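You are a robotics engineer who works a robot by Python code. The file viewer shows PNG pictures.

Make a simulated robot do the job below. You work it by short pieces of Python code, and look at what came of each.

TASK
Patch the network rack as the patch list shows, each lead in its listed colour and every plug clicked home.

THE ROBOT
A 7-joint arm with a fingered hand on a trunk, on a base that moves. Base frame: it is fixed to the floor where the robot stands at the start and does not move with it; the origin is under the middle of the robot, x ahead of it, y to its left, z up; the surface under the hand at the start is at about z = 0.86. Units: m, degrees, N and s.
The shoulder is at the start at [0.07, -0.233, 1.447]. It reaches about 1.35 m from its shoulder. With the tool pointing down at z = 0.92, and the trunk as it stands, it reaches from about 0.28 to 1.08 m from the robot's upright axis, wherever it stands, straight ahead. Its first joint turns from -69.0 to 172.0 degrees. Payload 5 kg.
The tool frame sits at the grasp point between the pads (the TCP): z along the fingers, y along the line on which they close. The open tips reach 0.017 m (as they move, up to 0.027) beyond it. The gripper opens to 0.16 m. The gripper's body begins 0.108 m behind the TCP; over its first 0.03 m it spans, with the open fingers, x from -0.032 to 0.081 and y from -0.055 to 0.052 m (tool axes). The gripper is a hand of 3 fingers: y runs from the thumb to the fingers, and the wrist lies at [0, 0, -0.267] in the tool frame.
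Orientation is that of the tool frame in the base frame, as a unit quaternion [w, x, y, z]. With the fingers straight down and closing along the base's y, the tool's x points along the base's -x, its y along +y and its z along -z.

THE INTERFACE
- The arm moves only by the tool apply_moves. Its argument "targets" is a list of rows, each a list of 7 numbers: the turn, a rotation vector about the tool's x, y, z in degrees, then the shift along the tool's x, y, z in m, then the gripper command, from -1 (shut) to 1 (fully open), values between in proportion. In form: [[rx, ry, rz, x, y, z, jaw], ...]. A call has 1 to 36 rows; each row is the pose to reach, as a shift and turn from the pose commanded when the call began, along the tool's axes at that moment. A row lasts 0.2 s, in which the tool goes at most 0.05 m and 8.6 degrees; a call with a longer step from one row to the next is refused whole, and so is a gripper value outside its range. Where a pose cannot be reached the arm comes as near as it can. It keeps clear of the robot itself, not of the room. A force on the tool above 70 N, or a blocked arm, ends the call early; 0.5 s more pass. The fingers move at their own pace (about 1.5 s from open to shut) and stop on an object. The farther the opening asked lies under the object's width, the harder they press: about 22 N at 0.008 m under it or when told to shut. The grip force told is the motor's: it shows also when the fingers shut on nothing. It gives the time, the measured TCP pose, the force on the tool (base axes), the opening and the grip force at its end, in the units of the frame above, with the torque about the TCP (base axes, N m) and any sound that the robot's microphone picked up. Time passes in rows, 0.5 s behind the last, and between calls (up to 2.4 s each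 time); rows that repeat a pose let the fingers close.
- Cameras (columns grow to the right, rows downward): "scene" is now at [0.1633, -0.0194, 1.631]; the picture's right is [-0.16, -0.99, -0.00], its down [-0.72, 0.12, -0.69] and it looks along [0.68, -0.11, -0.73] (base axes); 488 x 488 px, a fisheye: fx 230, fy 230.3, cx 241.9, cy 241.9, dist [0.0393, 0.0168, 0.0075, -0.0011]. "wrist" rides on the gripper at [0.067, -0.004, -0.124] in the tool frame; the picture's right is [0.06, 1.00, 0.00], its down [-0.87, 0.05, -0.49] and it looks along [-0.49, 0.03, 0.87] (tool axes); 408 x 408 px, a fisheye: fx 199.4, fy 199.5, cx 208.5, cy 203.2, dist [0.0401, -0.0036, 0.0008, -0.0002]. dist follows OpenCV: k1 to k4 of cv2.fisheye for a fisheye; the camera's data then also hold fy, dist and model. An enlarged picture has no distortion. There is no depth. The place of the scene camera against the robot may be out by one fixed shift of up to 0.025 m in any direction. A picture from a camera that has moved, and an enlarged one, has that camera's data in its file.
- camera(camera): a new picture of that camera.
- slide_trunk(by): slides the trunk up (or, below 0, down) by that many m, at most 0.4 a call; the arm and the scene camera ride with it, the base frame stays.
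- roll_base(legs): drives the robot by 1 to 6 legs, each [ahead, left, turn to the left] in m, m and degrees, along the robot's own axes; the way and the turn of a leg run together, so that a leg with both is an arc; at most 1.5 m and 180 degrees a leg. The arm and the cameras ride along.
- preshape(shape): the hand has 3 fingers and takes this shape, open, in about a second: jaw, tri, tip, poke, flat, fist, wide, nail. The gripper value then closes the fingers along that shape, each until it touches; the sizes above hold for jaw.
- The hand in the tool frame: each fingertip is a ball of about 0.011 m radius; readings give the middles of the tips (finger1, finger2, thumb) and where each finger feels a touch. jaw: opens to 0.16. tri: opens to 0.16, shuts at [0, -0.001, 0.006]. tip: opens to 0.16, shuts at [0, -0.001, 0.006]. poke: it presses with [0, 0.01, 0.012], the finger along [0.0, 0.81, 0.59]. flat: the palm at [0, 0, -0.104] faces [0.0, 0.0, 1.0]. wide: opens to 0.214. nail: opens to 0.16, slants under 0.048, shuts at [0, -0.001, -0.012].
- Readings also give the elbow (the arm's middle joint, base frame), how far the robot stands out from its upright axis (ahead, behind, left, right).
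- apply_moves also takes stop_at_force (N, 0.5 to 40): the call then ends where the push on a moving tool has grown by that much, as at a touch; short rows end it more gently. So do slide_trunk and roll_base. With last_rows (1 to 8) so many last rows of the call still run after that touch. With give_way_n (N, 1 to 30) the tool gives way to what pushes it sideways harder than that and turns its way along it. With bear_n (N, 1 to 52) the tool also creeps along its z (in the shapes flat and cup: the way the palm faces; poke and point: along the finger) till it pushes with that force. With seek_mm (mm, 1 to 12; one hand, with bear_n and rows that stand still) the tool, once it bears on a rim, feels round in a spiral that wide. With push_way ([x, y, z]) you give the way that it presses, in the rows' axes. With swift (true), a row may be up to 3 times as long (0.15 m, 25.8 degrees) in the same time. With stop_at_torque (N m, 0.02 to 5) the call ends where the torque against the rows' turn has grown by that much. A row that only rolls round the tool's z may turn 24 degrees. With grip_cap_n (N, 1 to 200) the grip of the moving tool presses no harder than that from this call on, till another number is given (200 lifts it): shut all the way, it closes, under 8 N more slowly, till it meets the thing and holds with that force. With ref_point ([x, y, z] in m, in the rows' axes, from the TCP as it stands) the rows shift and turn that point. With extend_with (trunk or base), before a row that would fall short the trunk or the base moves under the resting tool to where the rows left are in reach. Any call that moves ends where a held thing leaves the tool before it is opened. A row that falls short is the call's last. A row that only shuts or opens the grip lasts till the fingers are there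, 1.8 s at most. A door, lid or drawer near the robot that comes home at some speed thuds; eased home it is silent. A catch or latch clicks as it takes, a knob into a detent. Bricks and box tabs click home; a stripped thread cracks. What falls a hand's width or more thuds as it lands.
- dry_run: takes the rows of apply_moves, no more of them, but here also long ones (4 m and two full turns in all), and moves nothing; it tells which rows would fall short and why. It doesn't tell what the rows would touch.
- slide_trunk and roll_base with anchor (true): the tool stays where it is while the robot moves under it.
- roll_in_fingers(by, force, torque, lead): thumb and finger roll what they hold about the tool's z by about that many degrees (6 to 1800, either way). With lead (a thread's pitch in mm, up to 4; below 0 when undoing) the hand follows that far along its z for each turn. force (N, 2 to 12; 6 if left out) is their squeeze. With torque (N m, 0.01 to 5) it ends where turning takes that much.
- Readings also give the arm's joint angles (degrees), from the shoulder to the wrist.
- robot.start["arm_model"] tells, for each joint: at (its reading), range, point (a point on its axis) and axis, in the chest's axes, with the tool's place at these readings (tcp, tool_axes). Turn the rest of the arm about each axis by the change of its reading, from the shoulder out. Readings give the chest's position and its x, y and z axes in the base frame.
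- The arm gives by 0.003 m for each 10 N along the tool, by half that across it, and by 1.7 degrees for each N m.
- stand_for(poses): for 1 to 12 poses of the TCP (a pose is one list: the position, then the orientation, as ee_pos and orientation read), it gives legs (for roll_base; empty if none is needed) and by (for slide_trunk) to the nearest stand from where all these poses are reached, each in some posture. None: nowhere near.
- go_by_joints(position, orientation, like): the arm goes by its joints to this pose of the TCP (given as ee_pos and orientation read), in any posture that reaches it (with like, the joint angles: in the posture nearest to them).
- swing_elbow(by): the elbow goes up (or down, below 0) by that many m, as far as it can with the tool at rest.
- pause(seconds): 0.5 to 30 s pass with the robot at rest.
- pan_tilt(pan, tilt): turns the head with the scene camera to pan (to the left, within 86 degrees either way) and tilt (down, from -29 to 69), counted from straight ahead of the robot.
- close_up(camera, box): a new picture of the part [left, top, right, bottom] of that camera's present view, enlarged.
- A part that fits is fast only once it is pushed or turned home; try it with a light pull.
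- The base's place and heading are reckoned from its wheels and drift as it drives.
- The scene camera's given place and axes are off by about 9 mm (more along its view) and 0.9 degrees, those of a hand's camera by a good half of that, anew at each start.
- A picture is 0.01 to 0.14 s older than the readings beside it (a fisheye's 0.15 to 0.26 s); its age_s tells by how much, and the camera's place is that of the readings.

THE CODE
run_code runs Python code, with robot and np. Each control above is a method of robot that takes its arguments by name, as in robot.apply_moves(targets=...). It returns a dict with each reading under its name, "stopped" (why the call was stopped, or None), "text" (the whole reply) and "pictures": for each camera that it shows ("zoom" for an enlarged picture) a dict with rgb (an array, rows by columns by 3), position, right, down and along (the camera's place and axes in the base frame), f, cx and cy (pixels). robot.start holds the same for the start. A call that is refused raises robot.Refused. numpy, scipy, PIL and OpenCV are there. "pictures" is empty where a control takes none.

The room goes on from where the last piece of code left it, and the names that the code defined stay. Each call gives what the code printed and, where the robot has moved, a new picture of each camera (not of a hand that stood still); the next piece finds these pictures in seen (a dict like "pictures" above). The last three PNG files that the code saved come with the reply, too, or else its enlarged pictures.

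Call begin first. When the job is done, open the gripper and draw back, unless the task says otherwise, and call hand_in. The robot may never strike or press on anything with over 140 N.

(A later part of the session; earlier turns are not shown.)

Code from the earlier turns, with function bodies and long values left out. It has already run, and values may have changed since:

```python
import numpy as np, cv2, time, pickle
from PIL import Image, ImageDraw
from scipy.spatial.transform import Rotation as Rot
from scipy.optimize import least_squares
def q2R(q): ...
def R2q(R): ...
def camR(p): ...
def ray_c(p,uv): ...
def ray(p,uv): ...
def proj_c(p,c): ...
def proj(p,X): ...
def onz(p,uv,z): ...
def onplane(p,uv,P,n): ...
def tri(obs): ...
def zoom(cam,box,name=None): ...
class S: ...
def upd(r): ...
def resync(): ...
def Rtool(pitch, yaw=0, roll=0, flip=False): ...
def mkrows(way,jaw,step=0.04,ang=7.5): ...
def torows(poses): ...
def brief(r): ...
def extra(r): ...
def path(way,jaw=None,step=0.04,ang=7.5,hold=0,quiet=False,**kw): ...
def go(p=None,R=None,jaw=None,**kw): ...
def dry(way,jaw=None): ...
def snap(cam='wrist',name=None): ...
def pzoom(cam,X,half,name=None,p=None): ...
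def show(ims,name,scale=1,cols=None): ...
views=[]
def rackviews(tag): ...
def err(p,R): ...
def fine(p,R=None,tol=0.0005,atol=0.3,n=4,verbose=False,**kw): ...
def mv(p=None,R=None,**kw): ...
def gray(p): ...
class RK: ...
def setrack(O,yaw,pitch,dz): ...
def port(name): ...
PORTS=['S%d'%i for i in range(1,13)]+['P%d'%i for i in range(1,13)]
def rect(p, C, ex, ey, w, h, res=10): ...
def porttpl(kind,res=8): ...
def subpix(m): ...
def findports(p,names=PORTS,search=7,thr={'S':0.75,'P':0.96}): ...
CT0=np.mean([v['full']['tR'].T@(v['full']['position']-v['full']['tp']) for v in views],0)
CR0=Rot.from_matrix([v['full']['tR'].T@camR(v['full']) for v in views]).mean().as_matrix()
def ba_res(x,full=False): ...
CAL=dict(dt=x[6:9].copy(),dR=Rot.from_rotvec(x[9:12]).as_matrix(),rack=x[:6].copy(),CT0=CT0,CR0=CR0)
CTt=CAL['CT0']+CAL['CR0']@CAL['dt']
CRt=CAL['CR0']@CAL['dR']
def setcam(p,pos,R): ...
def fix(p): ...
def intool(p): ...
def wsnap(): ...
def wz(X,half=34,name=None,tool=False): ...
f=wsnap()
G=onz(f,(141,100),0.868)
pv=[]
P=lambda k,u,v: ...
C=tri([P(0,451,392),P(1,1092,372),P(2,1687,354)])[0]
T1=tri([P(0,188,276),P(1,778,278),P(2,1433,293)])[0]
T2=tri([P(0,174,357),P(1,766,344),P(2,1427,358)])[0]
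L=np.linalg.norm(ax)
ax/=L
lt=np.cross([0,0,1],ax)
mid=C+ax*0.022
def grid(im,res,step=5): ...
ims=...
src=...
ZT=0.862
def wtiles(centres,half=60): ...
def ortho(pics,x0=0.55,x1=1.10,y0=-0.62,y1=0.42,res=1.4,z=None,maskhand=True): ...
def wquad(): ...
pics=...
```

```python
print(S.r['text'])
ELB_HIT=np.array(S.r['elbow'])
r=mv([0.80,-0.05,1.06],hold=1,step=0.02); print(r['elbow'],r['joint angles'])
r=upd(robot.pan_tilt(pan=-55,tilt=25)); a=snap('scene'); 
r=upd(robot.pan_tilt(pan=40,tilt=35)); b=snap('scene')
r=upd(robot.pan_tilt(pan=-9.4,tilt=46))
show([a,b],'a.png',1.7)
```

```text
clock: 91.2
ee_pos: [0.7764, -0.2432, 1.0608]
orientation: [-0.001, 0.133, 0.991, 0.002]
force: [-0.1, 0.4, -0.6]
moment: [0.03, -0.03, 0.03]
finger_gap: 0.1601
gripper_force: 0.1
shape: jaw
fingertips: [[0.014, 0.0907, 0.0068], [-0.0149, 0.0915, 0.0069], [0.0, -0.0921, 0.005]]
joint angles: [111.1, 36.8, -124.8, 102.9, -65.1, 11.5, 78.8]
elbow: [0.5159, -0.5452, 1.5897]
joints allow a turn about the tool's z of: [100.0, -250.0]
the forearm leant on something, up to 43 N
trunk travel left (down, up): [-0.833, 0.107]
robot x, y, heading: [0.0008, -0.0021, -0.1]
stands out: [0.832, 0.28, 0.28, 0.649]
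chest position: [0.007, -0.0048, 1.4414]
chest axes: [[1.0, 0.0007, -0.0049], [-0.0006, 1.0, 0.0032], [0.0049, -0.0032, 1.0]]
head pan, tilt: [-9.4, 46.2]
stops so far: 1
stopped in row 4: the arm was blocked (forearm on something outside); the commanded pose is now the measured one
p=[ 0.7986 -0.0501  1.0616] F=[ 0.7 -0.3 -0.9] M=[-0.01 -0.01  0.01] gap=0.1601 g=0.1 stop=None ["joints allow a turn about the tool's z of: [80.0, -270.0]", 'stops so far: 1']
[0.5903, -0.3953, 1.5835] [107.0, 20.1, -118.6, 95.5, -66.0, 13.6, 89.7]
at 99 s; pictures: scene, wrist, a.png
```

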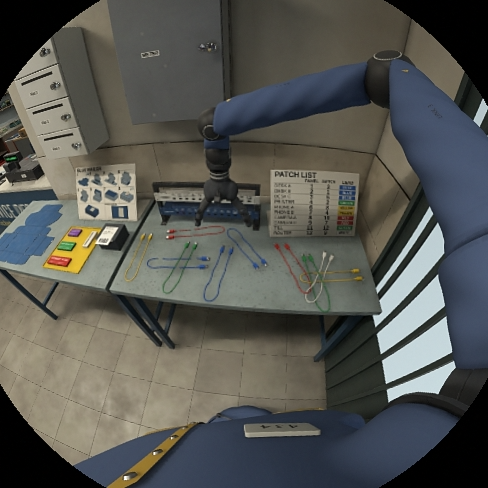

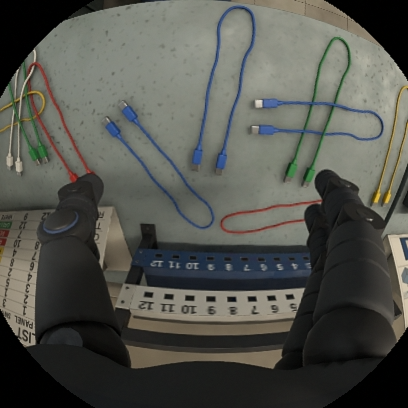

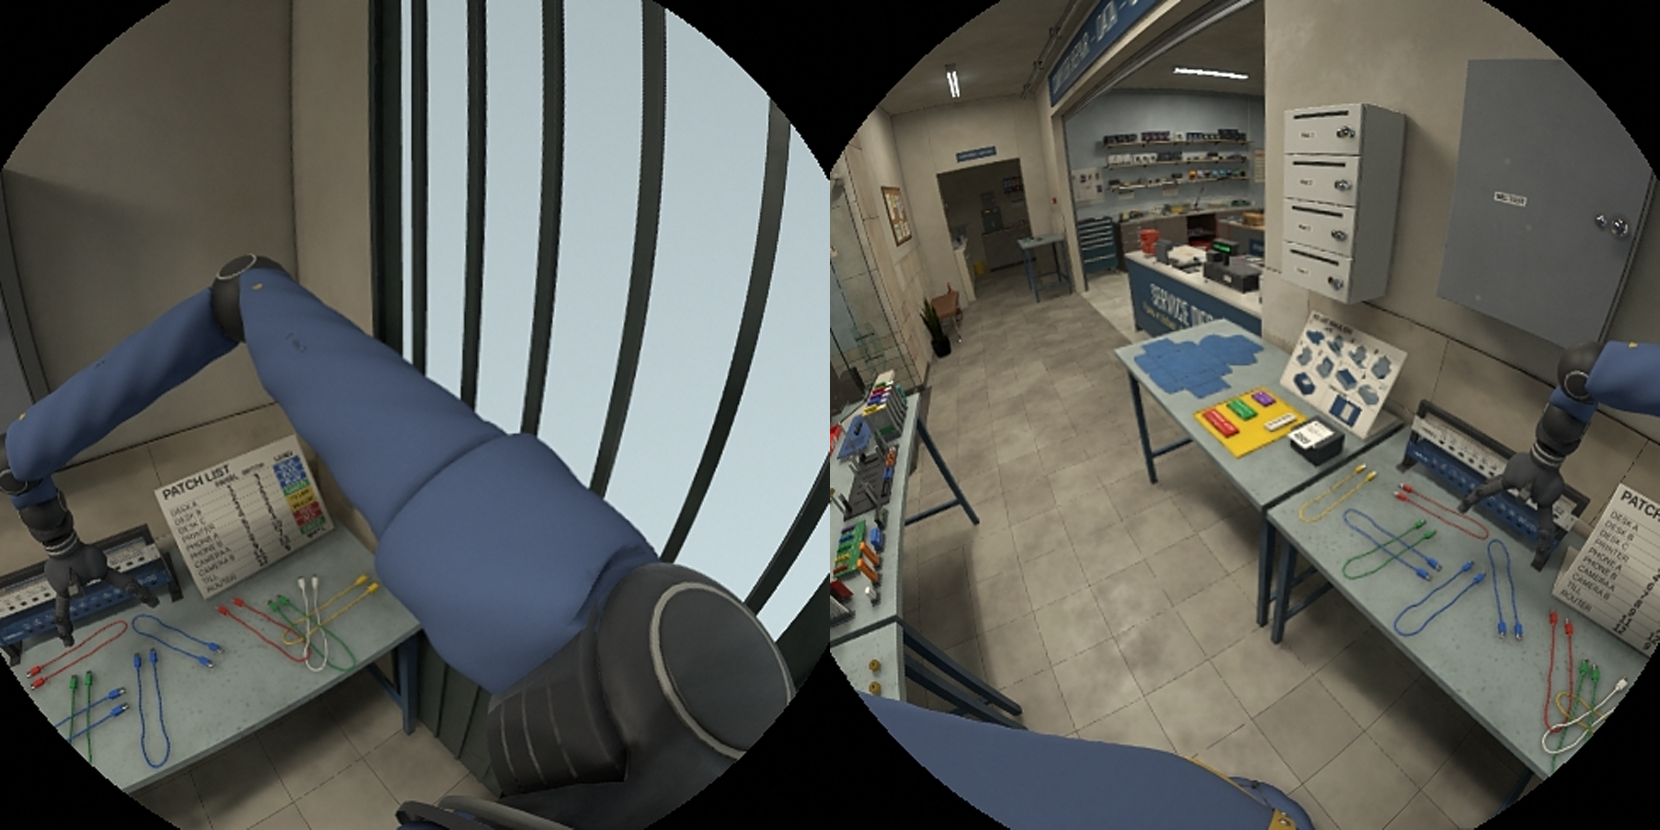

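```python
def nl(X): X=np.array(X); return np.array([X@RK.n,X@RK.l,X[2]])
def unl(n,l,z): return RK.n*n+RK.l*l+RK.u*z
setrack(CAL['rack'][:3],*CAL['rack'][3:])
Q=lambda u,v:((u-830)/1.7,v/1.7)
for nm,uv,z in [('left tbl corner',(922,395),0.86),('left tbl edge',(903,620),0.86),('left tbl edge2',(905,700),0.86),('left leg foot',(977,522),0),('leg foot2',(1022,720),0),('main corner L',(1265,512),0.86),('leg L',(1277,642),0),('main edge',(1540,770),0.86),('2nd tbl corner',(1115,352),0.86)]:
    print(nm,nl(onz(b,Q(*uv),z)))
Q=lambda u,v:(u/1.7,v/1.7)
for nm,uv,z in [('tbl right rear',(337,523),0.86),('tbl right edge',(385,575),0.86),('front edge',(200,740),0.86),('front edge',(410,625),0.86),('wall floor',(425,740),0),('wall floor',(495,790),0),('leg',(410,733),0)]:
    print(nm,nl(onz(a,Q(*uv),z)))
print(nl(ELB_HIT),nl(port('S1')),nl(port('P12')))
r=upd(robot.pan_tilt(pan=85,tilt=50)); c=snap('scene'); r=upd(robot.pan_tilt(pan=-9.4,tilt=46))
show([c],'a.png',1.7)
```

```text
left tbl corner [-0.3877  2.0148  0.86  ]
left tbl edge [-0.3962  0.7873  0.86  ]
left tbl edge2 [-0.4038  0.5801  0.86  ]
left leg foot [-0.4594  2.0091  0.    ]
leg foot2 [-0.4617  0.7984  0.    ]
main corner L [0.555  0.6204 0.86  ]
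leg L [0.6163 0.5606 0.    ]
main edge [ 0.5572 -0.221   0.86  ]
2nd tbl corner [0.5598 1.7712 0.86  ]
tbl right rear [ 0.9952 -0.479   0.86  ]
tbl right edge [ 0.7352 -0.4694  0.86  ]
front edge [0.5854 0.1004 0.86  ]
front edge [ 0.5712 -0.4186  0.86  ]
wall floor [ 0.5392 -0.4684  0.    ]
wall floor [ 0.2169 -0.5231  0.    ]
leg [ 0.5996 -0.443   0.    ]
[ 0.6385 -0.3947  1.5897] [0.9773 0.4204 0.9301] [0.9773 0.0772 1.0157]
at 103 s; pictures: scene, wrist, a.png
```

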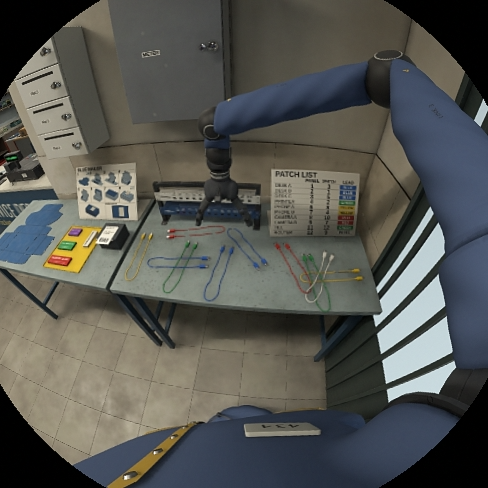

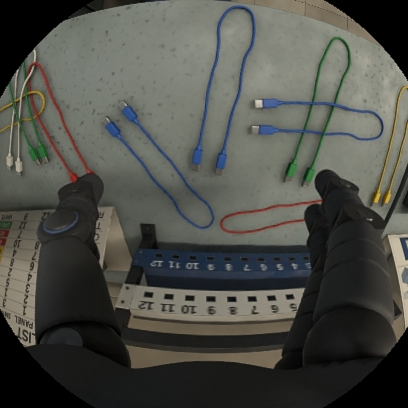

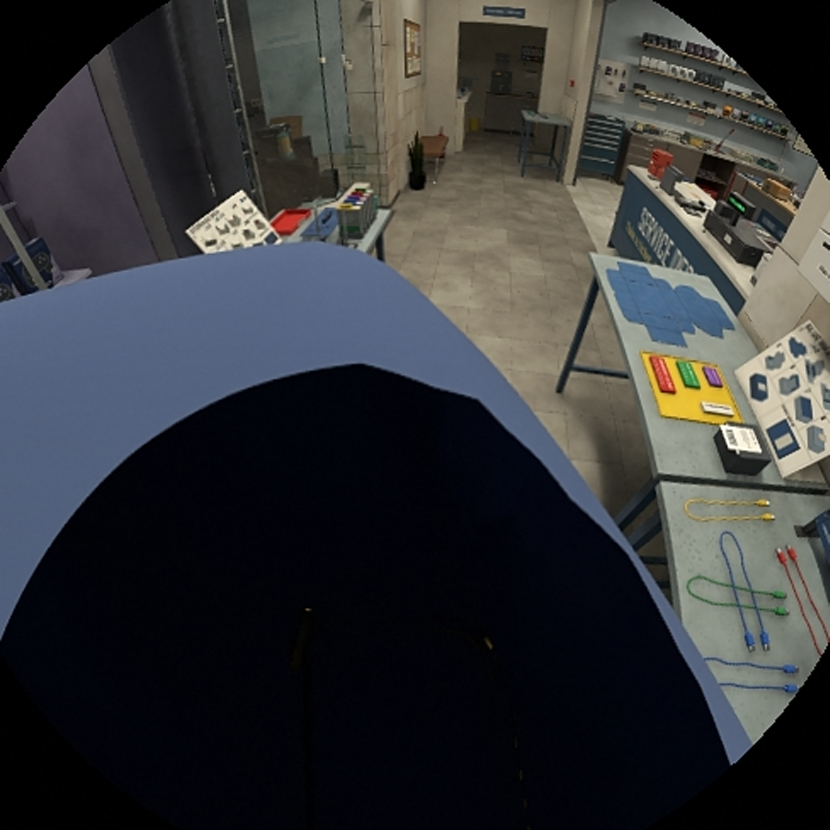

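```python
mv([0.74,0.0,1.12],Rtool(10),hold=1)
r=upd(robot.roll_base(legs=[[0.165,0.37,0],[0,0,-20]])); print(r['text']); resync()
```

```text
p=[ 0.7381 -0.0022  1.1182] F=[ 0.   1.  -0.1] M=[-0.01  0.    0.02] gap=0.1601 g=0.1 stop=None ["joints allow a turn about the tool's z of: [80.0, -270.0]", 'stops so far: 1']
clock: 108.1
ee_pos: [0.8543, 0.1108, 1.1176]
orientation: [0.084, 0.179, 0.98, -0.014]
force: [0.4, 0.2, -0.3]
moment: [0.03, -0.01, 0.01]
finger_gap: 0.1601
gripper_force: 0.0
shape: jaw
fingertips: [[0.014, 0.0907, 0.0068], [-0.0149, 0.0915, 0.0069], [0.0, -0.0921, 0.005]]
joint angles: [112.9, 18.8, -116.7, 109.8, -64.9, 4.2, 89.0]
elbow: [0.5686, -0.1876, 1.6395]
trunk travel left (down, up): [-0.834, 0.106]
robot x, y, heading: [0.1601, 0.3733, -20.8]
stands out: [0.767, 0.28, 0.28, 0.473]
chest position: [0.1674, 0.3678, 1.4442]
chest axes: [[0.9362, -0.3515, -0.0052], [0.3516, 0.9362, 0.0022], [0.0041, -0.0039, 1.0]]
head pan, tilt: [-9.3, 46.0]
stops so far: 1
at 108 s; pictures: scene, wrist
```

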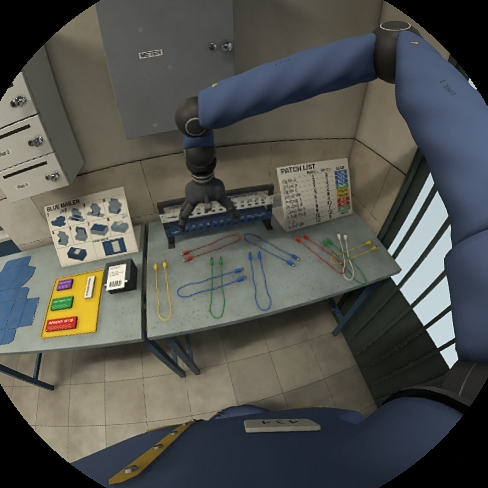

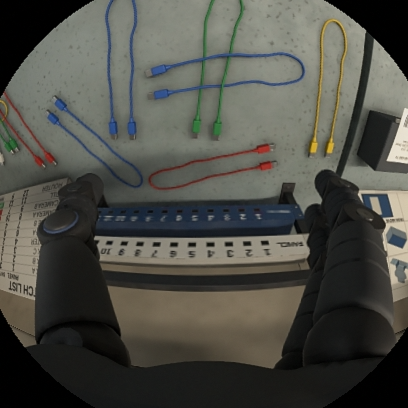

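```python
views_old=views; views=[]
def rackviews(tag):
    p=snap('wrist'); p['tp']=S.p.copy(); p['tR']=S.R.copy()
    zs=[pzoom('wrist',X,50,p=p) for X in [(port('S%d'%i)+port('P%d'%i))/2 for i in (3,7,10)]]
    views.append(dict(tag=tag,full=p,zs=zs)); return zs
for tag,p,R in [('a',unl(0.84,0.25,1.08),Rtool(10,yaw=-15)),('b',unl(0.86,0.25,1.0),Rtool(45,yaw=-15)),('c',unl(0.86,0.15,0.98),Rtool(45,yaw=5)),('d',unl(0.84,0.22,1.05),Rtool(35,yaw=-15,roll=25)),('e',unl(0.88,0.36,0.98),Rtool(45,yaw=5)),('f',unl(0.84,0.35,1.05),Rtool(35,yaw=-35,roll=-20)),('g',unl(0.78,0.28,1.04),Rtool(55,yaw=-15)),('h',unl(0.90,0.28,1.02),Rtool(45,yaw=0))]:
    r=mv(p,R,hold=2,quiet=True); rackviews(tag); print(tag,nl(r['elbow']),r['joint angles'])
    if r['stopped']: break
for v in views:
    v['obs']=[]; dd=[]
    for z in v['zs']:
        for n,o in findports(z,search=14).items(): v['obs'].append((n,ray_c(z,o[0]),o[1])); dd.append(o[2:])
    print(v['tag'],len(v['obs']),np.median(dd,0),np.std(dd,0))
z=views[1]['zs'][1]; im=z['rgb'].copy()
for n in PORTS:
    u,v=proj(z,port(n)); cv2.putText(im,n,(int(u),int(v)),0,0.5,(255,0,0),1)
show([im],'a.png')
```

```text
a [ 0.5837 -0.0869  1.6098] [110.7, 24.5, -121.0, 105.7, -61.0, 2.2, 73.7]
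b [ 0.5911 -0.1157  1.5136] [100.2, 27.3, -125.2, 117.3, -48.4, -49.4, 74.9]
c [ 0.4785 -0.2585  1.5039] [101.1, 45.7, -134.8, 116.1, -12.4, -33.2, 23.7]
d [ 0.4708 -0.2657  1.4927] [98.4, 47.2, -118.7, 119.6, -29.0, -26.2, 61.0]
e [ 0.6025 -0.106   1.464 ] [94.4, 26.0, -122.3, 111.8, -29.2, -43.1, 43.2]
f [0.6515 0.1804 1.5902] [107.0, -4.1, -125.2, 100.5, -83.3, -13.8, 111.9]
g [0.6384 0.0337 1.5885] [107.1, 10.3, -137.1, 128.4, -66.1, -64.1, 115.6]
h [ 0.576  -0.1375  1.5341] [101.9, 29.8, -128.3, 113.4, -28.1, -39.9, 47.8]
a 27 [4.5363 4.8958] [1.9059 1.5736]
b 18 [4.9271 6.4711] [2.5413 1.2936]
c 24 [2.3281 4.664 ] [1.8172 1.0931]
d 25 [3.2636 5.2062] [1.9381 1.0049]
e 14 [7.6036 5.9954] [1.8296 0.8138]
f 32 [6.8047 4.78  ] [2.628  1.3701]
g 28 [3.5536 6.3851] [1.64   0.8423]
h 18 [6.7905 8.2193] [3.2262 1.3941]
at 124 s; pictures: scene, wrist, a.png
```

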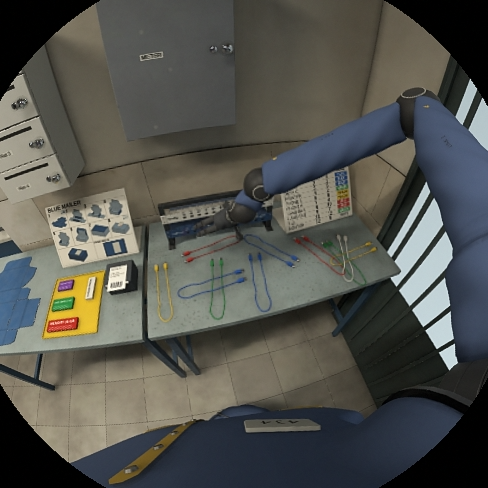

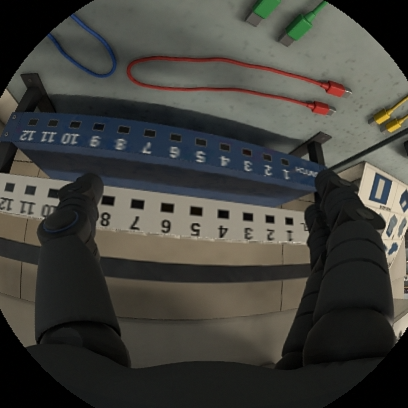

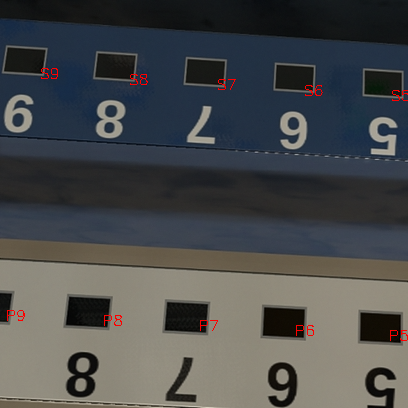

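```python
views_2=views; views=[]
mv(unl(0.78,0.25,1.10),Rtool(20,yaw=-20),hold=1)
r=upd(robot.roll_base(legs=[[-0.02,0.22,0],[0,0,-5]])); resync(); print(r['robot x, y, heading'],nl(r['chest position']),r['stopped'],nl(S.p))
for tag,p,R in [('a',unl(0.84,0.30,1.08),Rtool(10,yaw=-15)),('b',unl(0.86,0.25,1.0),Rtool(45,yaw=-15)),('c',unl(0.86,0.15,0.98),Rtool(45,yaw=5)),('d',unl(0.84,0.22,1.05),Rtool(35,yaw=-15,roll=25)),('e',unl(0.88,0.36,0.98),Rtool(45,yaw=5)),('f',unl(0.84,0.35,1.05),Rtool(35,yaw=-35,roll=-20)),('g',unl(0.78,0.28,1.04),Rtool(55,yaw=-15)),('h',unl(0.90,0.28,1.02),Rtool(45,yaw=0))]:
    r=mv(p,R,hold=2,quiet=True); rackviews(tag); print(tag,nl(r['elbow']),r['joint angles'])
    if r['stopped']: break
for v in views:
    v['obs']=[]; dd=[]
    for z in v['zs']:
        for n,o in findports(z,search=15).items(): v['obs'].append((n,ray_c(z,o[0]),o[1])); dd.append(o[2:])
    print(v['tag'],len(v['obs']),np.median(dd,0),np.std(dd,0))
z=views[1]['zs'][1]; im=z['rgb'].copy()
for n in PORTS:
    u,v=proj(z,port(n)); cv2.putText(im,n,(int(u),int(v)),0,0.5,(255,0,0),1)
show([im],'a.png')
```

```text
p=[0.8177 0.0417 1.1001] F=[-0.1  0.3 -0.5] M=[ 0.01  0.03 -0.01] gap=0.1600 g=0.1 stop=None ["joints allow a turn about the tool's z of: [80.0, -260.0]", 'stops so far: 1']
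[0.2209, 0.584, -25.7] [0.0676 0.6162 1.4481] None [0.7619 0.405  1.1013]
a [0.494  0.0235 1.5918] [109.0, 32.6, -120.2, 102.4, -62.4, 2.6, 57.5]
b [ 0.4067 -0.0842  1.4702] [97.3, 47.9, -123.6, 114.5, -28.1, -40.2, 38.3]
c [ 0.3072 -0.1393  1.4467] [93.6, 59.6, -122.1, 105.7, -16.4, -13.9, 5.4]
d [ 0.3075 -0.1391  1.4635] [94.3, 59.6, -113.4, 110.4, -28.6, -9.3, 41.1]
e [ 0.4389 -0.0588  1.4361] [90.1, 43.9, -118.1, 110.4, -20.4, -30.3, 18.1]
f [0.5966 0.1758 1.5719] [104.3, 13.8, -123.6, 107.7, -82.9, -27.1, 99.1]
g [ 0.3772 -0.0972  1.492 ] [100.1, 50.5, -134.3, 127.6, -6.7, -56.3, 26.6]
h [ 0.4128 -0.0783  1.4879] [98.5, 47.0, -124.0, 109.2, -21.2, -26.0, 23.0]
a 23 [10.0499  8.6209] [2.9443 2.1561]
b 18 [7.2305 5.9245] [3.3204 1.682 ]
c 23 [4.2468 3.0872] [2.4348 1.4946]
d 24 [6.9823 5.7414] [2.771  1.4539]
e 11 [9.0384 6.8423] [11.0559  1.605 ]
f 28 [8.864 7.813] [9.9247 2.1909]
g 28 [7.2379 6.9449] [2.0968 1.1016]
h 16 [8.0339 6.6526] [8.1152 1.7474]
at 143 s; pictures: scene, wrist, a.png
```

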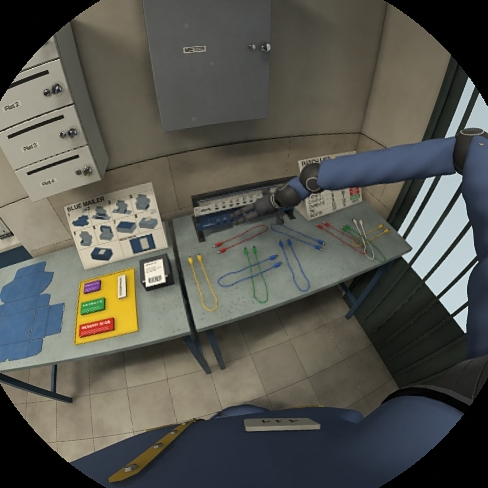

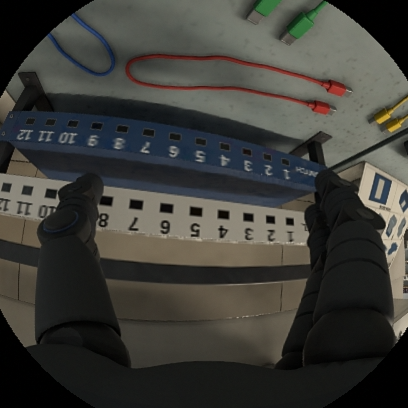

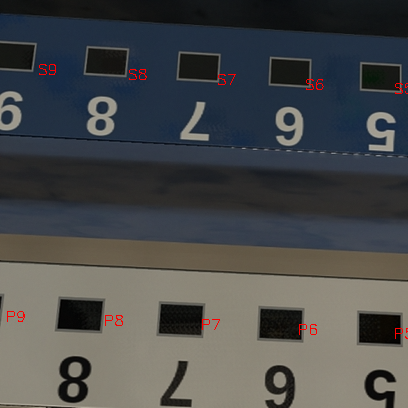

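```python
views_3=views
for v in views_3:
    v['obs']=[]
    for z in v['zs']:
        for n,o in findports(z,search=15).items():
            if -4<o[2]<15: v['obs'].append((n,ray_c(z,o[0]),o[1]))
ALL=[(0,v) for v in views_old]+[(1,v) for v in views_2]+[(2,v) for v in views_3]
def ba_res(x,full=False):
    z,pitch,dz=x[9:12]; ct=x[12:15]; cr=CRt0@Rot.from_rotvec(x[15:18]).as_matrix(); res=[]; pr=[]
    for k,(st,v) in enumerate(ALL):
        setrack([x[3*st],x[3*st+1],z],x[3*st+2],pitch,dz)
        e=x[18+6*k:24+6*k]; f=v['full']; Rc=camR(f)
        R2=Rc@CR0.T; p2=np.array(f['position'])-R2@CT0
        tR=Rot.from_matrix([R2,f['tR']]).mean().as_matrix(); tp=(p2+f['tp'])/2
        tR=Rot.from_rotvec(e[3:]).as_matrix()@tR; tp=tp+e[:3]
        R=tR@cr; p=tp+tR@ct
        ob=[o for o in v['obs'] if o[2]>0.945]
        X=np.array([port(o[0]) for o in ob]); d=np.array([o[1] for o in ob])
        c=(X-p)@R; c/=np.linalg.norm(c,axis=1)[:,None]
        res.append((c-d).ravel()/0.0002)
        pr.append(np.r_[e[:3]/0.0005,e[3:]/np.radians(0.07)])
    if full: return res,pr
    return np.concatenate(res+pr)
CRt0=CRt.copy()
x0=np.r_[1.0524,0.1557,-14.86,1.06,0.15,-14,1.06,0.15,-14,0.93,0.0312,0.0856,CTt,np.zeros(3+6*len(ALL))]
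s=least_squares(ba_res,x0,x_scale='jac',loss='soft_l1',max_nfev=40); x=s.x
cov=np.linalg.inv(s.jac.T@s.jac); sd=np.sqrt(np.diag(cov))
print(x[:12],'\n',sd[:12]); print('ct',x[12:15],CTt,sd[12:15],'dR',np.degrees(x[15:18]),np.degrees(sd[15:18]),x[10],x[11])
res,pr=ba_res(x,True)
for k,(st,v) in enumerate(ALL): print(st,v['tag'],np.sqrt(np.mean(res[k]**2)).round(2),np.round(x[18+6*k:21+6*k]*1000,1),np.round(np.degrees(x[21+6*k:24+6*k]),2))
```

```text
[  1.0524   0.1543 -14.8485   1.0519   0.1506 -15.2952   1.0492   0.1476 -15.5764   0.9285   0.0312   0.0854] 
 [0.0005 0.0005 0.0595 0.0005 0.0005 0.0633 0.0005 0.0005 0.0706 0.0005 0.0001 0.0002]
ct [ 0.0647 -0.0031 -0.1207] [ 0.064  -0.0022 -0.1226] [0.0005 0.0005 0.0006] dR [-0.0293  0.0026 -0.0142] [0.0195 0.0557 0.0248] 0.031157052270171178 0.08542744155513753
0 a 0.22 [-0.1 -0.2  0.9] [ 0.01  0.02 -0.01]
0 b 0.54 [-0.4  0.2 -1.1] [-0.03  0.02  0.01]
0 c 0.24 [ 0.1  0.4 -0.1] [-0.02 -0.02  0.07]
0 d 0.82 [ 0.3 -1.1 -0.1] [ 0.07 -0.01 -0.05]
0 e 0.41 [-0.2  0.5 -0.1] [0.1  0.   0.02]
0 f 0.41 [ 0.1 -2.1  0.1] [ 0.   -0.02 -0.01]
0 g 0.28 [-0.2  0.8 -0.2] [0.   0.05 0.02]
0 h 0.51 [ 0.1  0.4 -0. ] [-0.    0.03 -0.12]
0 i 0.46 [0.  0.  0.4] [-0.05 -0.01  0.06]
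0 j 0.41 [ 0.2 -1.3 -0.1] [ 0.14  0.1  -0.04]
1 a 0.5 [-0.2  0.5  0.3] [-0.06 -0.03  0.06]
1 b 0.34 [ 0.3 -0.5  0.4] [-0.02  0.02 -0.01]
1 c 0.33 [ 0.8 -0.1 -0.2] [-0.07  0.02 -0.05]
1 d 0.33 [-0.2  0.3 -0.6] [ 0.07 -0.02  0.  ]
1 e 0.29 [-0.8 -0.8  0.9] [-0.03 -0.1  -0.07]
1 f 0.36 [-0.1  0.3 -0.5] [ 0.1  -0.18  0.02]
1 g 0.4 [-0.1 -0.8 -0.2] [-0.01  0.   -0.04]
1 h 0.19 [0.7 1.2 1.4] [0.02 0.02 0.03]
2 a 0.33 [ 0.7 -0.2  0. ] [0.15 0.01 0.04]
2 b 0.66 [ 0.3 -1.3 -0.1] [ 0.   -0.02 -0.19]
2 c 0.41 [-0.2 -0.4 -0.1] [-0.    0.01  0.07]
2 d 0.29 [-0.2  1.  -0.2] [ 0.03  0.01 -0.11]
2 e 0.35 [ 0.3  1.3 -0.4] [-0.   -0.05  0.02]
2 f 0.21 [ 0.2 -0.2  0. ] [-0.06 -0.02  0.05]
2 g 0.5 [-0.6 -0.2  0.5] [-0.    0.06 -0.13]
2 h 0.26 [-0.7  1.   0.1] [ 0.01 -0.03  0.08]
at 143 s; pictures: none, as the robot has not moved
```

```python
CAL2=dict(CT=x[12:15].copy(),CR=CRt0@Rot.from_rotvec(x[15:18]).as_matrix(),CT0=CT0,CR0=CR0,S1=np.array([x[6],x[7],x[9]]),yaw=x[8],pitch=x[10],dz=x[11])
pickle.dump(CAL2,open('cal2.pkl','wb'))
src=r'''
CTt=CAL2['CT']; CRt=CAL2['CR']; CT0=CAL2['CT0']; CR0=CAL2['CR0']
WR=Rot.from_euler('z',CAL2['yaw'],degrees=True).as_matrix()      # W axes in base
WO=CAL2['S1']-WR@np.array([1.0,0.42,CAL2['S1'][2]])
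def toW(p): return WR.T@(np.array(p,float)-WO)
def toB(p): return WR@np.array(p,float)+WO
setrack([1.0,0.42,CAL2['S1'][2]],0,CAL2['pitch'],CAL2['dz'])
FISH=dict(f=199.4,fy=199.5,cx=208.5,cy=203.2,dist=[0.0401,-0.0036,0.0008,-0.0002],model='fisheye')
def upd(r):
    S.r=r; S.p=toW(r['ee_pos']); S.R=WR.T@q2R(r['orientation']); S.F=WR.T@np.array(r.get('mean force',r['force'])); S.M=WR.T@np.array(r['moment']); S.elbow=toW(r['elbow']); S.tips=np.array(r['fingertips'])
    w=r['pictures'].get('wrist') if r.get('pictures') else None
    if w is not None:
        R2=WR.T@camR(w)@CR0.T; p2=toW(w['position'])-R2@CT0
        if np.linalg.norm(p2-S.p)<0.008: S.p=(S.p+p2)/2; S.R=Rot.from_matrix([S.R,R2]).mean().as_matrix()
    return r
def brief(r):
    return 'p=%s F=%s M=%s gap=%.4f g=%.1f elbY=%.2f stop=%s'%(S.p,np.round(S.F,1),np.round(S.M,2),r['finger_gap'],r['gripper_force'],S.elbow[1],r['stopped'])
def extra(r):
    ks=('clock','ee_pos','orientation','force:','moment','finger_gap','gripper_force','shape','fingertips','joint angles','elbow','trunk travel','robot x','stands out','chest ','head pan','mean force','joints allow','stops so far','at ','stopped in')
    return [l for l in r['text'].split('\n') if l.strip() and not l.startswith(ks)]
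def fix(p):
    q=setcam(p,S.p+S.R@CTt,S.R@CRt); q['tp']=S.p.copy(); q['tR']=S.R.copy(); q['tips']=S.tips.copy(); return q
def wz(X,half=34,name=None,tool=False):
    c=setcam(FISH,CTt,CRt) if tool else setcam(FISH,S.p+S.R@CTt,S.R@CRt)
    u,v=proj(c,np.array(X,float)); W=408
    l=min(max(u-half,0),W-2*half); t=min(max(v-half,0),W-2*half)
    return fix(zoom('wrist',[l,t,l+2*half,t+2*half],name))
SC=dict(dt=np.zeros(3),dR=np.eye(3))
def sfix(p):
    R=WR.T@camR(p); return setcam(p,toW(p['position'])+SC['dt'],R@SC['dR'])
def ssnap(): S.sc=sfix(snap('scene')); return S.sc
def sz(X,half=41,name=None):
    u,v=proj(ssnap(),np.array(X,float)); W=488
    l=min(max(u-half,0),W-2*half); t=min(max(v-half,0),W-2*half)
    return sfix(zoom('scene',[l,t,l+2*half,t+2*half],name))
class Halt(Exception): pass
def travel(p,R=None,jaw=None,step=0.035,ang=7.5,hold=2,quiet=False,sync=True,**kw):
    # long move in pieces, with a look at the elbow after each
    if sync: resync()
    poses=mkrows([(p,R)],S.jaw if jaw is None else jaw,step,ang)
    while poses:
        n=8 if S.elbow[1]>-0.08 else (4 if S.elbow[1]>-0.18 else (2 if S.elbow[1]>-0.26 else 1))
        ch=poses[:n]; poses=poses[n:]
        if not poses: ch=ch+[ch[-1]]*hold
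        e0=S.elbow[1]; r=upd(robot.apply_moves(targets=torows(ch),**kw)); S.jaw=ch[-1][2]
        S.cp,S.cR=ch[-1][0].copy(),ch[-1][1].copy()
        if r['stopped']: resync(); print(brief(r),extra(r)); raise Halt(r['stopped'])
        if np.linalg.norm(S.p-S.cp)>0.015: print(brief(r),extra(r)); resync(); raise Halt('fell short')
        if S.elbow[1]<-0.31 and S.elbow[1]<e0-0.002: print(brief(r)); raise Halt('elbow near wall')
    if not quiet: print(brief(r),extra(r))
    return r
def jawv(gap): return float(np.clip(gap/0.08-1,-1,1))
def tipsW(): return S.p+S.tips@S.R.T
'''
open('h8.py','w').write(src); exec(src)
upd(S.r); resync(); print(S.p,S.elbow)
travel([0.80,0.27,1.0],Rtool(0),jaw=jawv(0.03))
pics=wquad()
travel([0.66,0.28,0.90],Rtool(0))
Image.fromarray(ortho(pics,0.55,1.05,-0.1,0.65,1.4)).save('a.png')
```

```text
[0.9264 0.2851 1.0195] [ 0.4427 -0.077   1.4879]
p=[0.797  0.2698 1.002 ] F=[-0.5 -0.3  0.2] M=[0.   0.   0.01] gap=0.0333 g=0.0 elbY=0.00 stop=None []
p=[0.6624 0.2828 0.9003] F=[-0.4  0.   0.1] M=[-0.02  0.   -0.01] gap=0.0299 g=0.0 elbY=-0.04 stop=None []
at 147 s; pictures: scene, wrist, a.png
```

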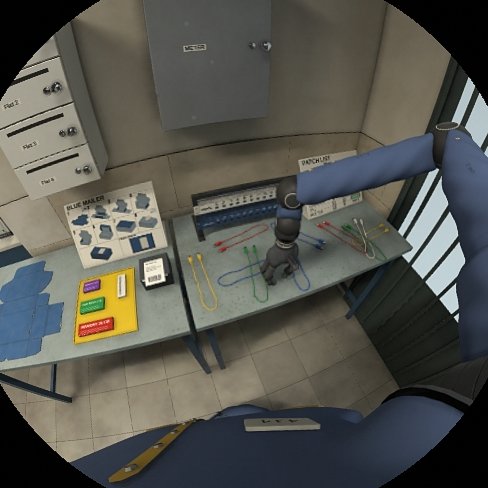

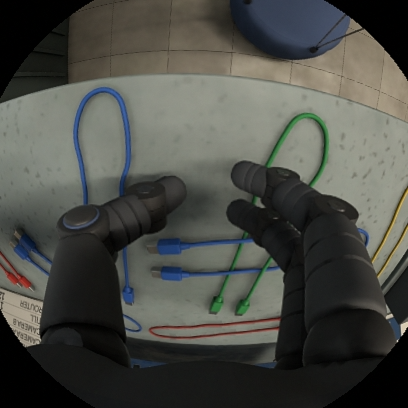

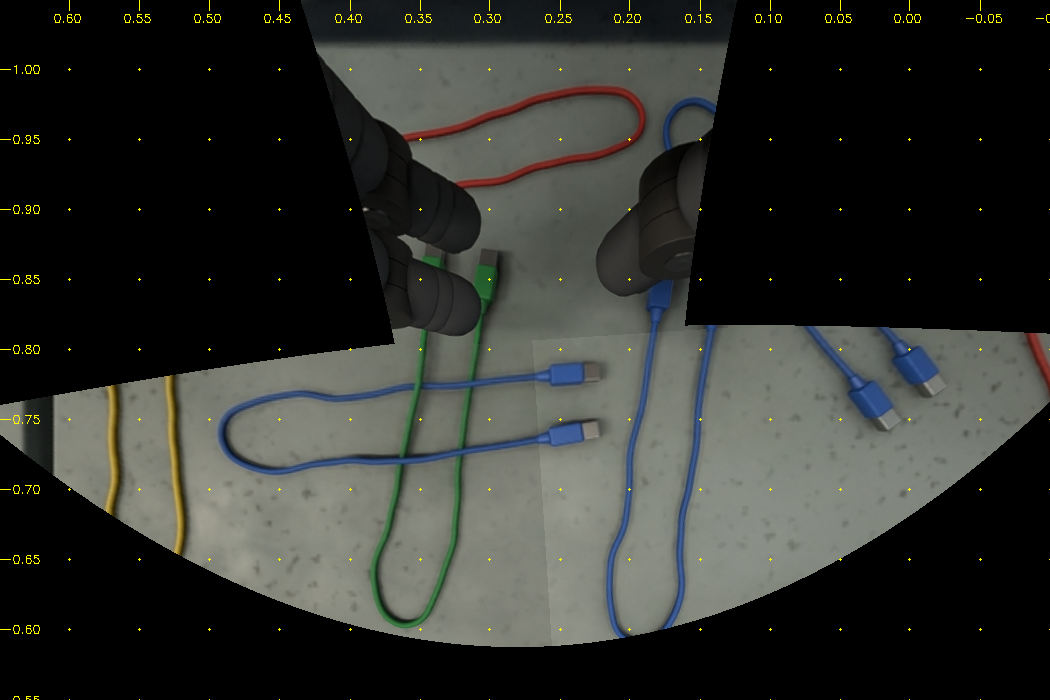

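```python
def touch(d,f=2.0,step=0.002,**kw):
    resync(); r=go(S.cp+np.array(d,float),step=step,stop_at_force=f,**kw); return r
r=touch([0,0,-0.035]); print(tipsW()); r=upd(robot.pause(seconds=1)); print(brief(r),extra(r)); print(tipsW())
travel([0.66,0.28,0.91])
src=r'''
def gripR(theta=45,beta=20,gamma=24,tilt=0):
    # tool axes in the plug frame (x along the plug, y left, z up); thumb-finger1 line level, beta off the plug's y
    b=np.radians(beta); t=np.radians(theta); g=np.radians(gamma)
    e=np.array([-np.sin(b),np.cos(b),0]); f=np.array([np.cos(b),np.sin(b),0]); h=np.array([0,0,1.])
    z=f*np.sin(t)-h*np.cos(t); gg=-f*np.cos(t)-h*np.sin(t)
    R=np.array([e*np.sin(g)+gg*np.cos(g), e*np.cos(g)-gg*np.sin(g), z]).T
    return Rot.from_rotvec(f*np.radians(tilt)).as_matrix()@R
'''
open('h9.py','w').write(src); exec(src)
Rg=gripR(); print(Rg,np.linalg.det(Rg))
Rz=lambda a: Rot.from_euler('z',a,degrees=True).as_matrix()
travel([0.66,0.28,0.91],Rz(-20)@Rg,jaw=jawv(0.022))
print(tipsW())
a=sz(S.p+[-0.03,0,0.02],45); b=wz([0,0,-0.02],90,tool=True); show([a,b],'a.png',1.5)
```

```text
p=[0.6629 0.2812 0.8796] F=[ 0.7 -0.7  0.8] M=[-0.   -0.02  0.  ] gap=0.0302 g=0.0 elbY=-0.04 stop=stopped in row 13: the force on the tool changed by as much as was asked; the commanded pose now lies on the row's line, as far along as the tool got ['touch: [-, -, [-0.0046, -0.0296, 0.019]]']
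[[0.6475 0.3065 0.8736]
 [0.6782 0.3061 0.8737]
 [0.6625 0.255  0.8748]]
p=[0.6625 0.2799 0.8786] F=[0.6 0.2 1.1] M=[-0.04 -0.   -0.02] gap=0.0301 g=0.1 elbY=-0.04 stop=None ['touch: [-, -, [-0.0028, -0.029, 0.0185]]']
[[0.6471 0.3053 0.8726]
 [0.6778 0.3049 0.8727]
 [0.6621 0.2537 0.8738]]
p=[0.6597 0.2816 0.9089] F=[-0.4 -0.4  0.6] M=[ 0.01 -0.03  0.01] gap=0.0301 g=0.0 elbY=-0.05 stop=None []
[[-0.7461 -0.0422  0.6645]
 [ 0.1613  0.9568  0.2418]
 [-0.646   0.2876 -0.7071]] 1.0
p=[0.6599 0.2781 0.9127] F=[1.  0.4 1.4] M=[-0.04  0.05 -0.01] gap=0.0225 g=0.0 elbY=-0.14 stop=None []
[[0.6607 0.3035 0.9047]
 [0.6801 0.2925 0.9247]
 [0.6568 0.2566 0.9018]]
at 154 s; pictures: scene, wrist, a.png
```

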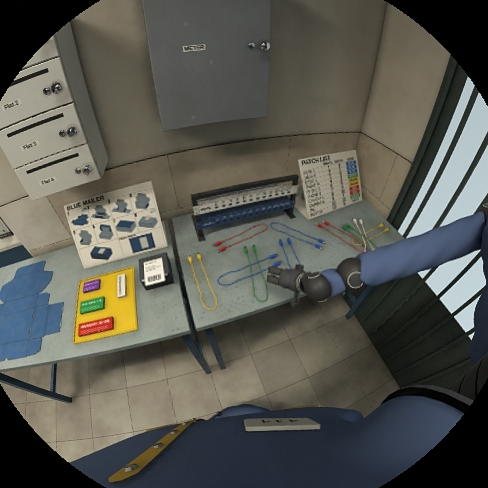

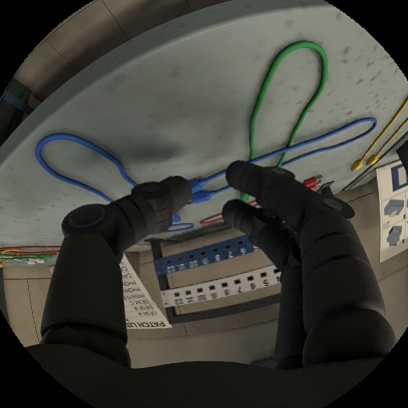

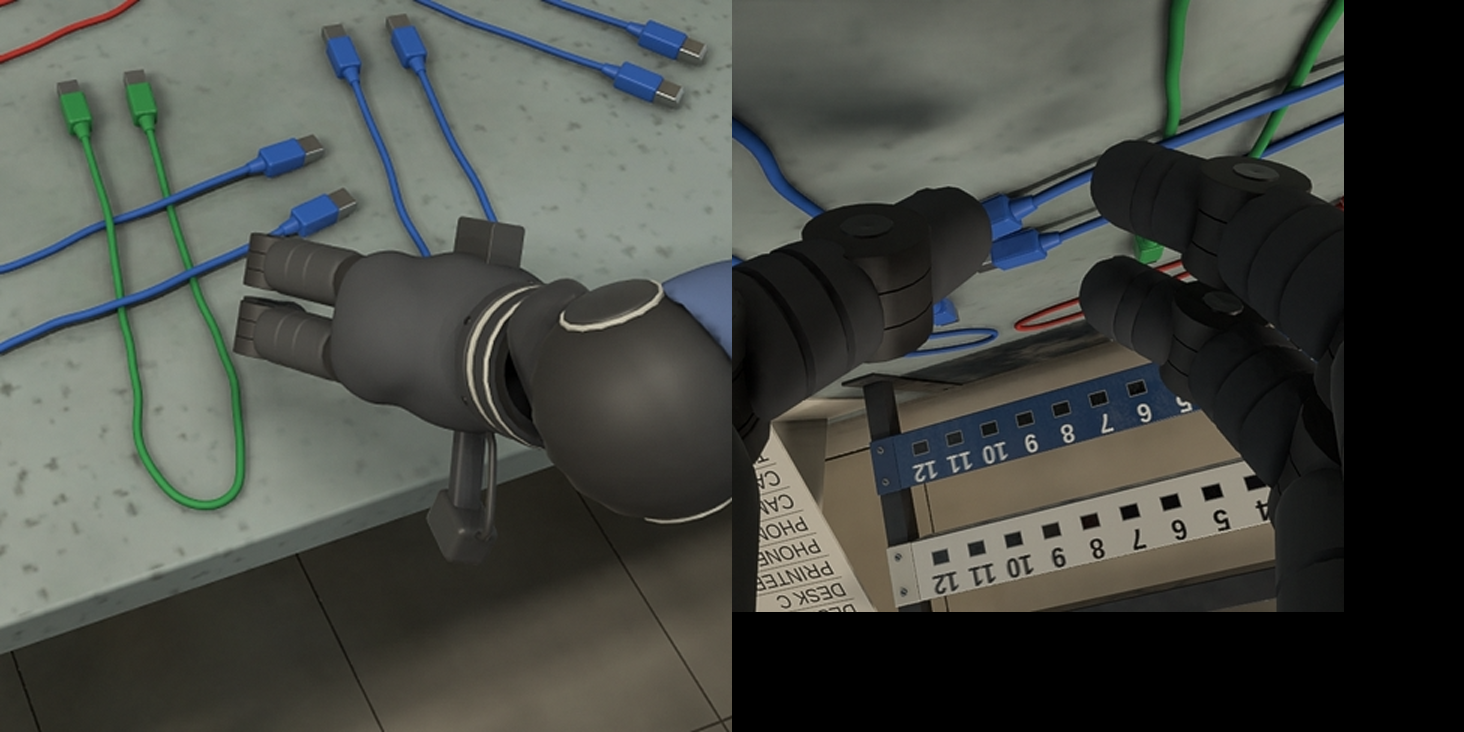

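```python
travel([0.655,0.285,0.895])
r=touch([0,0,-0.03],step=0.0015); print(tipsW()); r=upd(robot.pause(seconds=1)); print(brief(r),extra(r)); print(tipsW())
b=wz([0,0,-0.02],90,tool=True); show([b],'a.png',1.5)
travel(S.p+[0,0,0.04])
```

```text
p=[0.6539 0.2862 0.8959] F=[0.7 0.1 0.2] M=[0.02 0.03 0.  ] gap=0.0225 g=0.0 elbY=-0.14 stop=None []
p=[0.6561 0.286  0.8848] F=[ 0.  -0.4  0.9] M=[ 0.01 -0.02  0.  ] gap=0.0225 g=0.0 elbY=-0.14 stop=stopped in row 8: the force on the tool changed by as much as was asked; the commanded pose now lies on the row's line, as far along as the tool got ['touch: [-, -, [0.0072, -0.0263, 0.0187]]']
[[0.6568 0.3114 0.8768]
 [0.6762 0.3003 0.8968]
 [0.653  0.2645 0.8739]]
p=[0.6569 0.286  0.8858] F=[ 0.2 -0.3  0.9] M=[-0.03 -0.02  0.02] gap=0.0230 g=0.0 elbY=-0.14 stop=None ['touch: [-, -, [0.0076, -0.0259, 0.019]]']
[[0.6577 0.3114 0.8778]
 [0.677  0.3004 0.8978]
 [0.6538 0.2645 0.8749]]
p=[0.6553 0.2849 0.9247] F=[-0.8 -0.1  0.3] M=[-0.02 -0.03 -0.01] gap=0.0233 g=0.1 elbY=-0.15 stop=None []
at 159 s; pictures: scene, wrist, a.png
```

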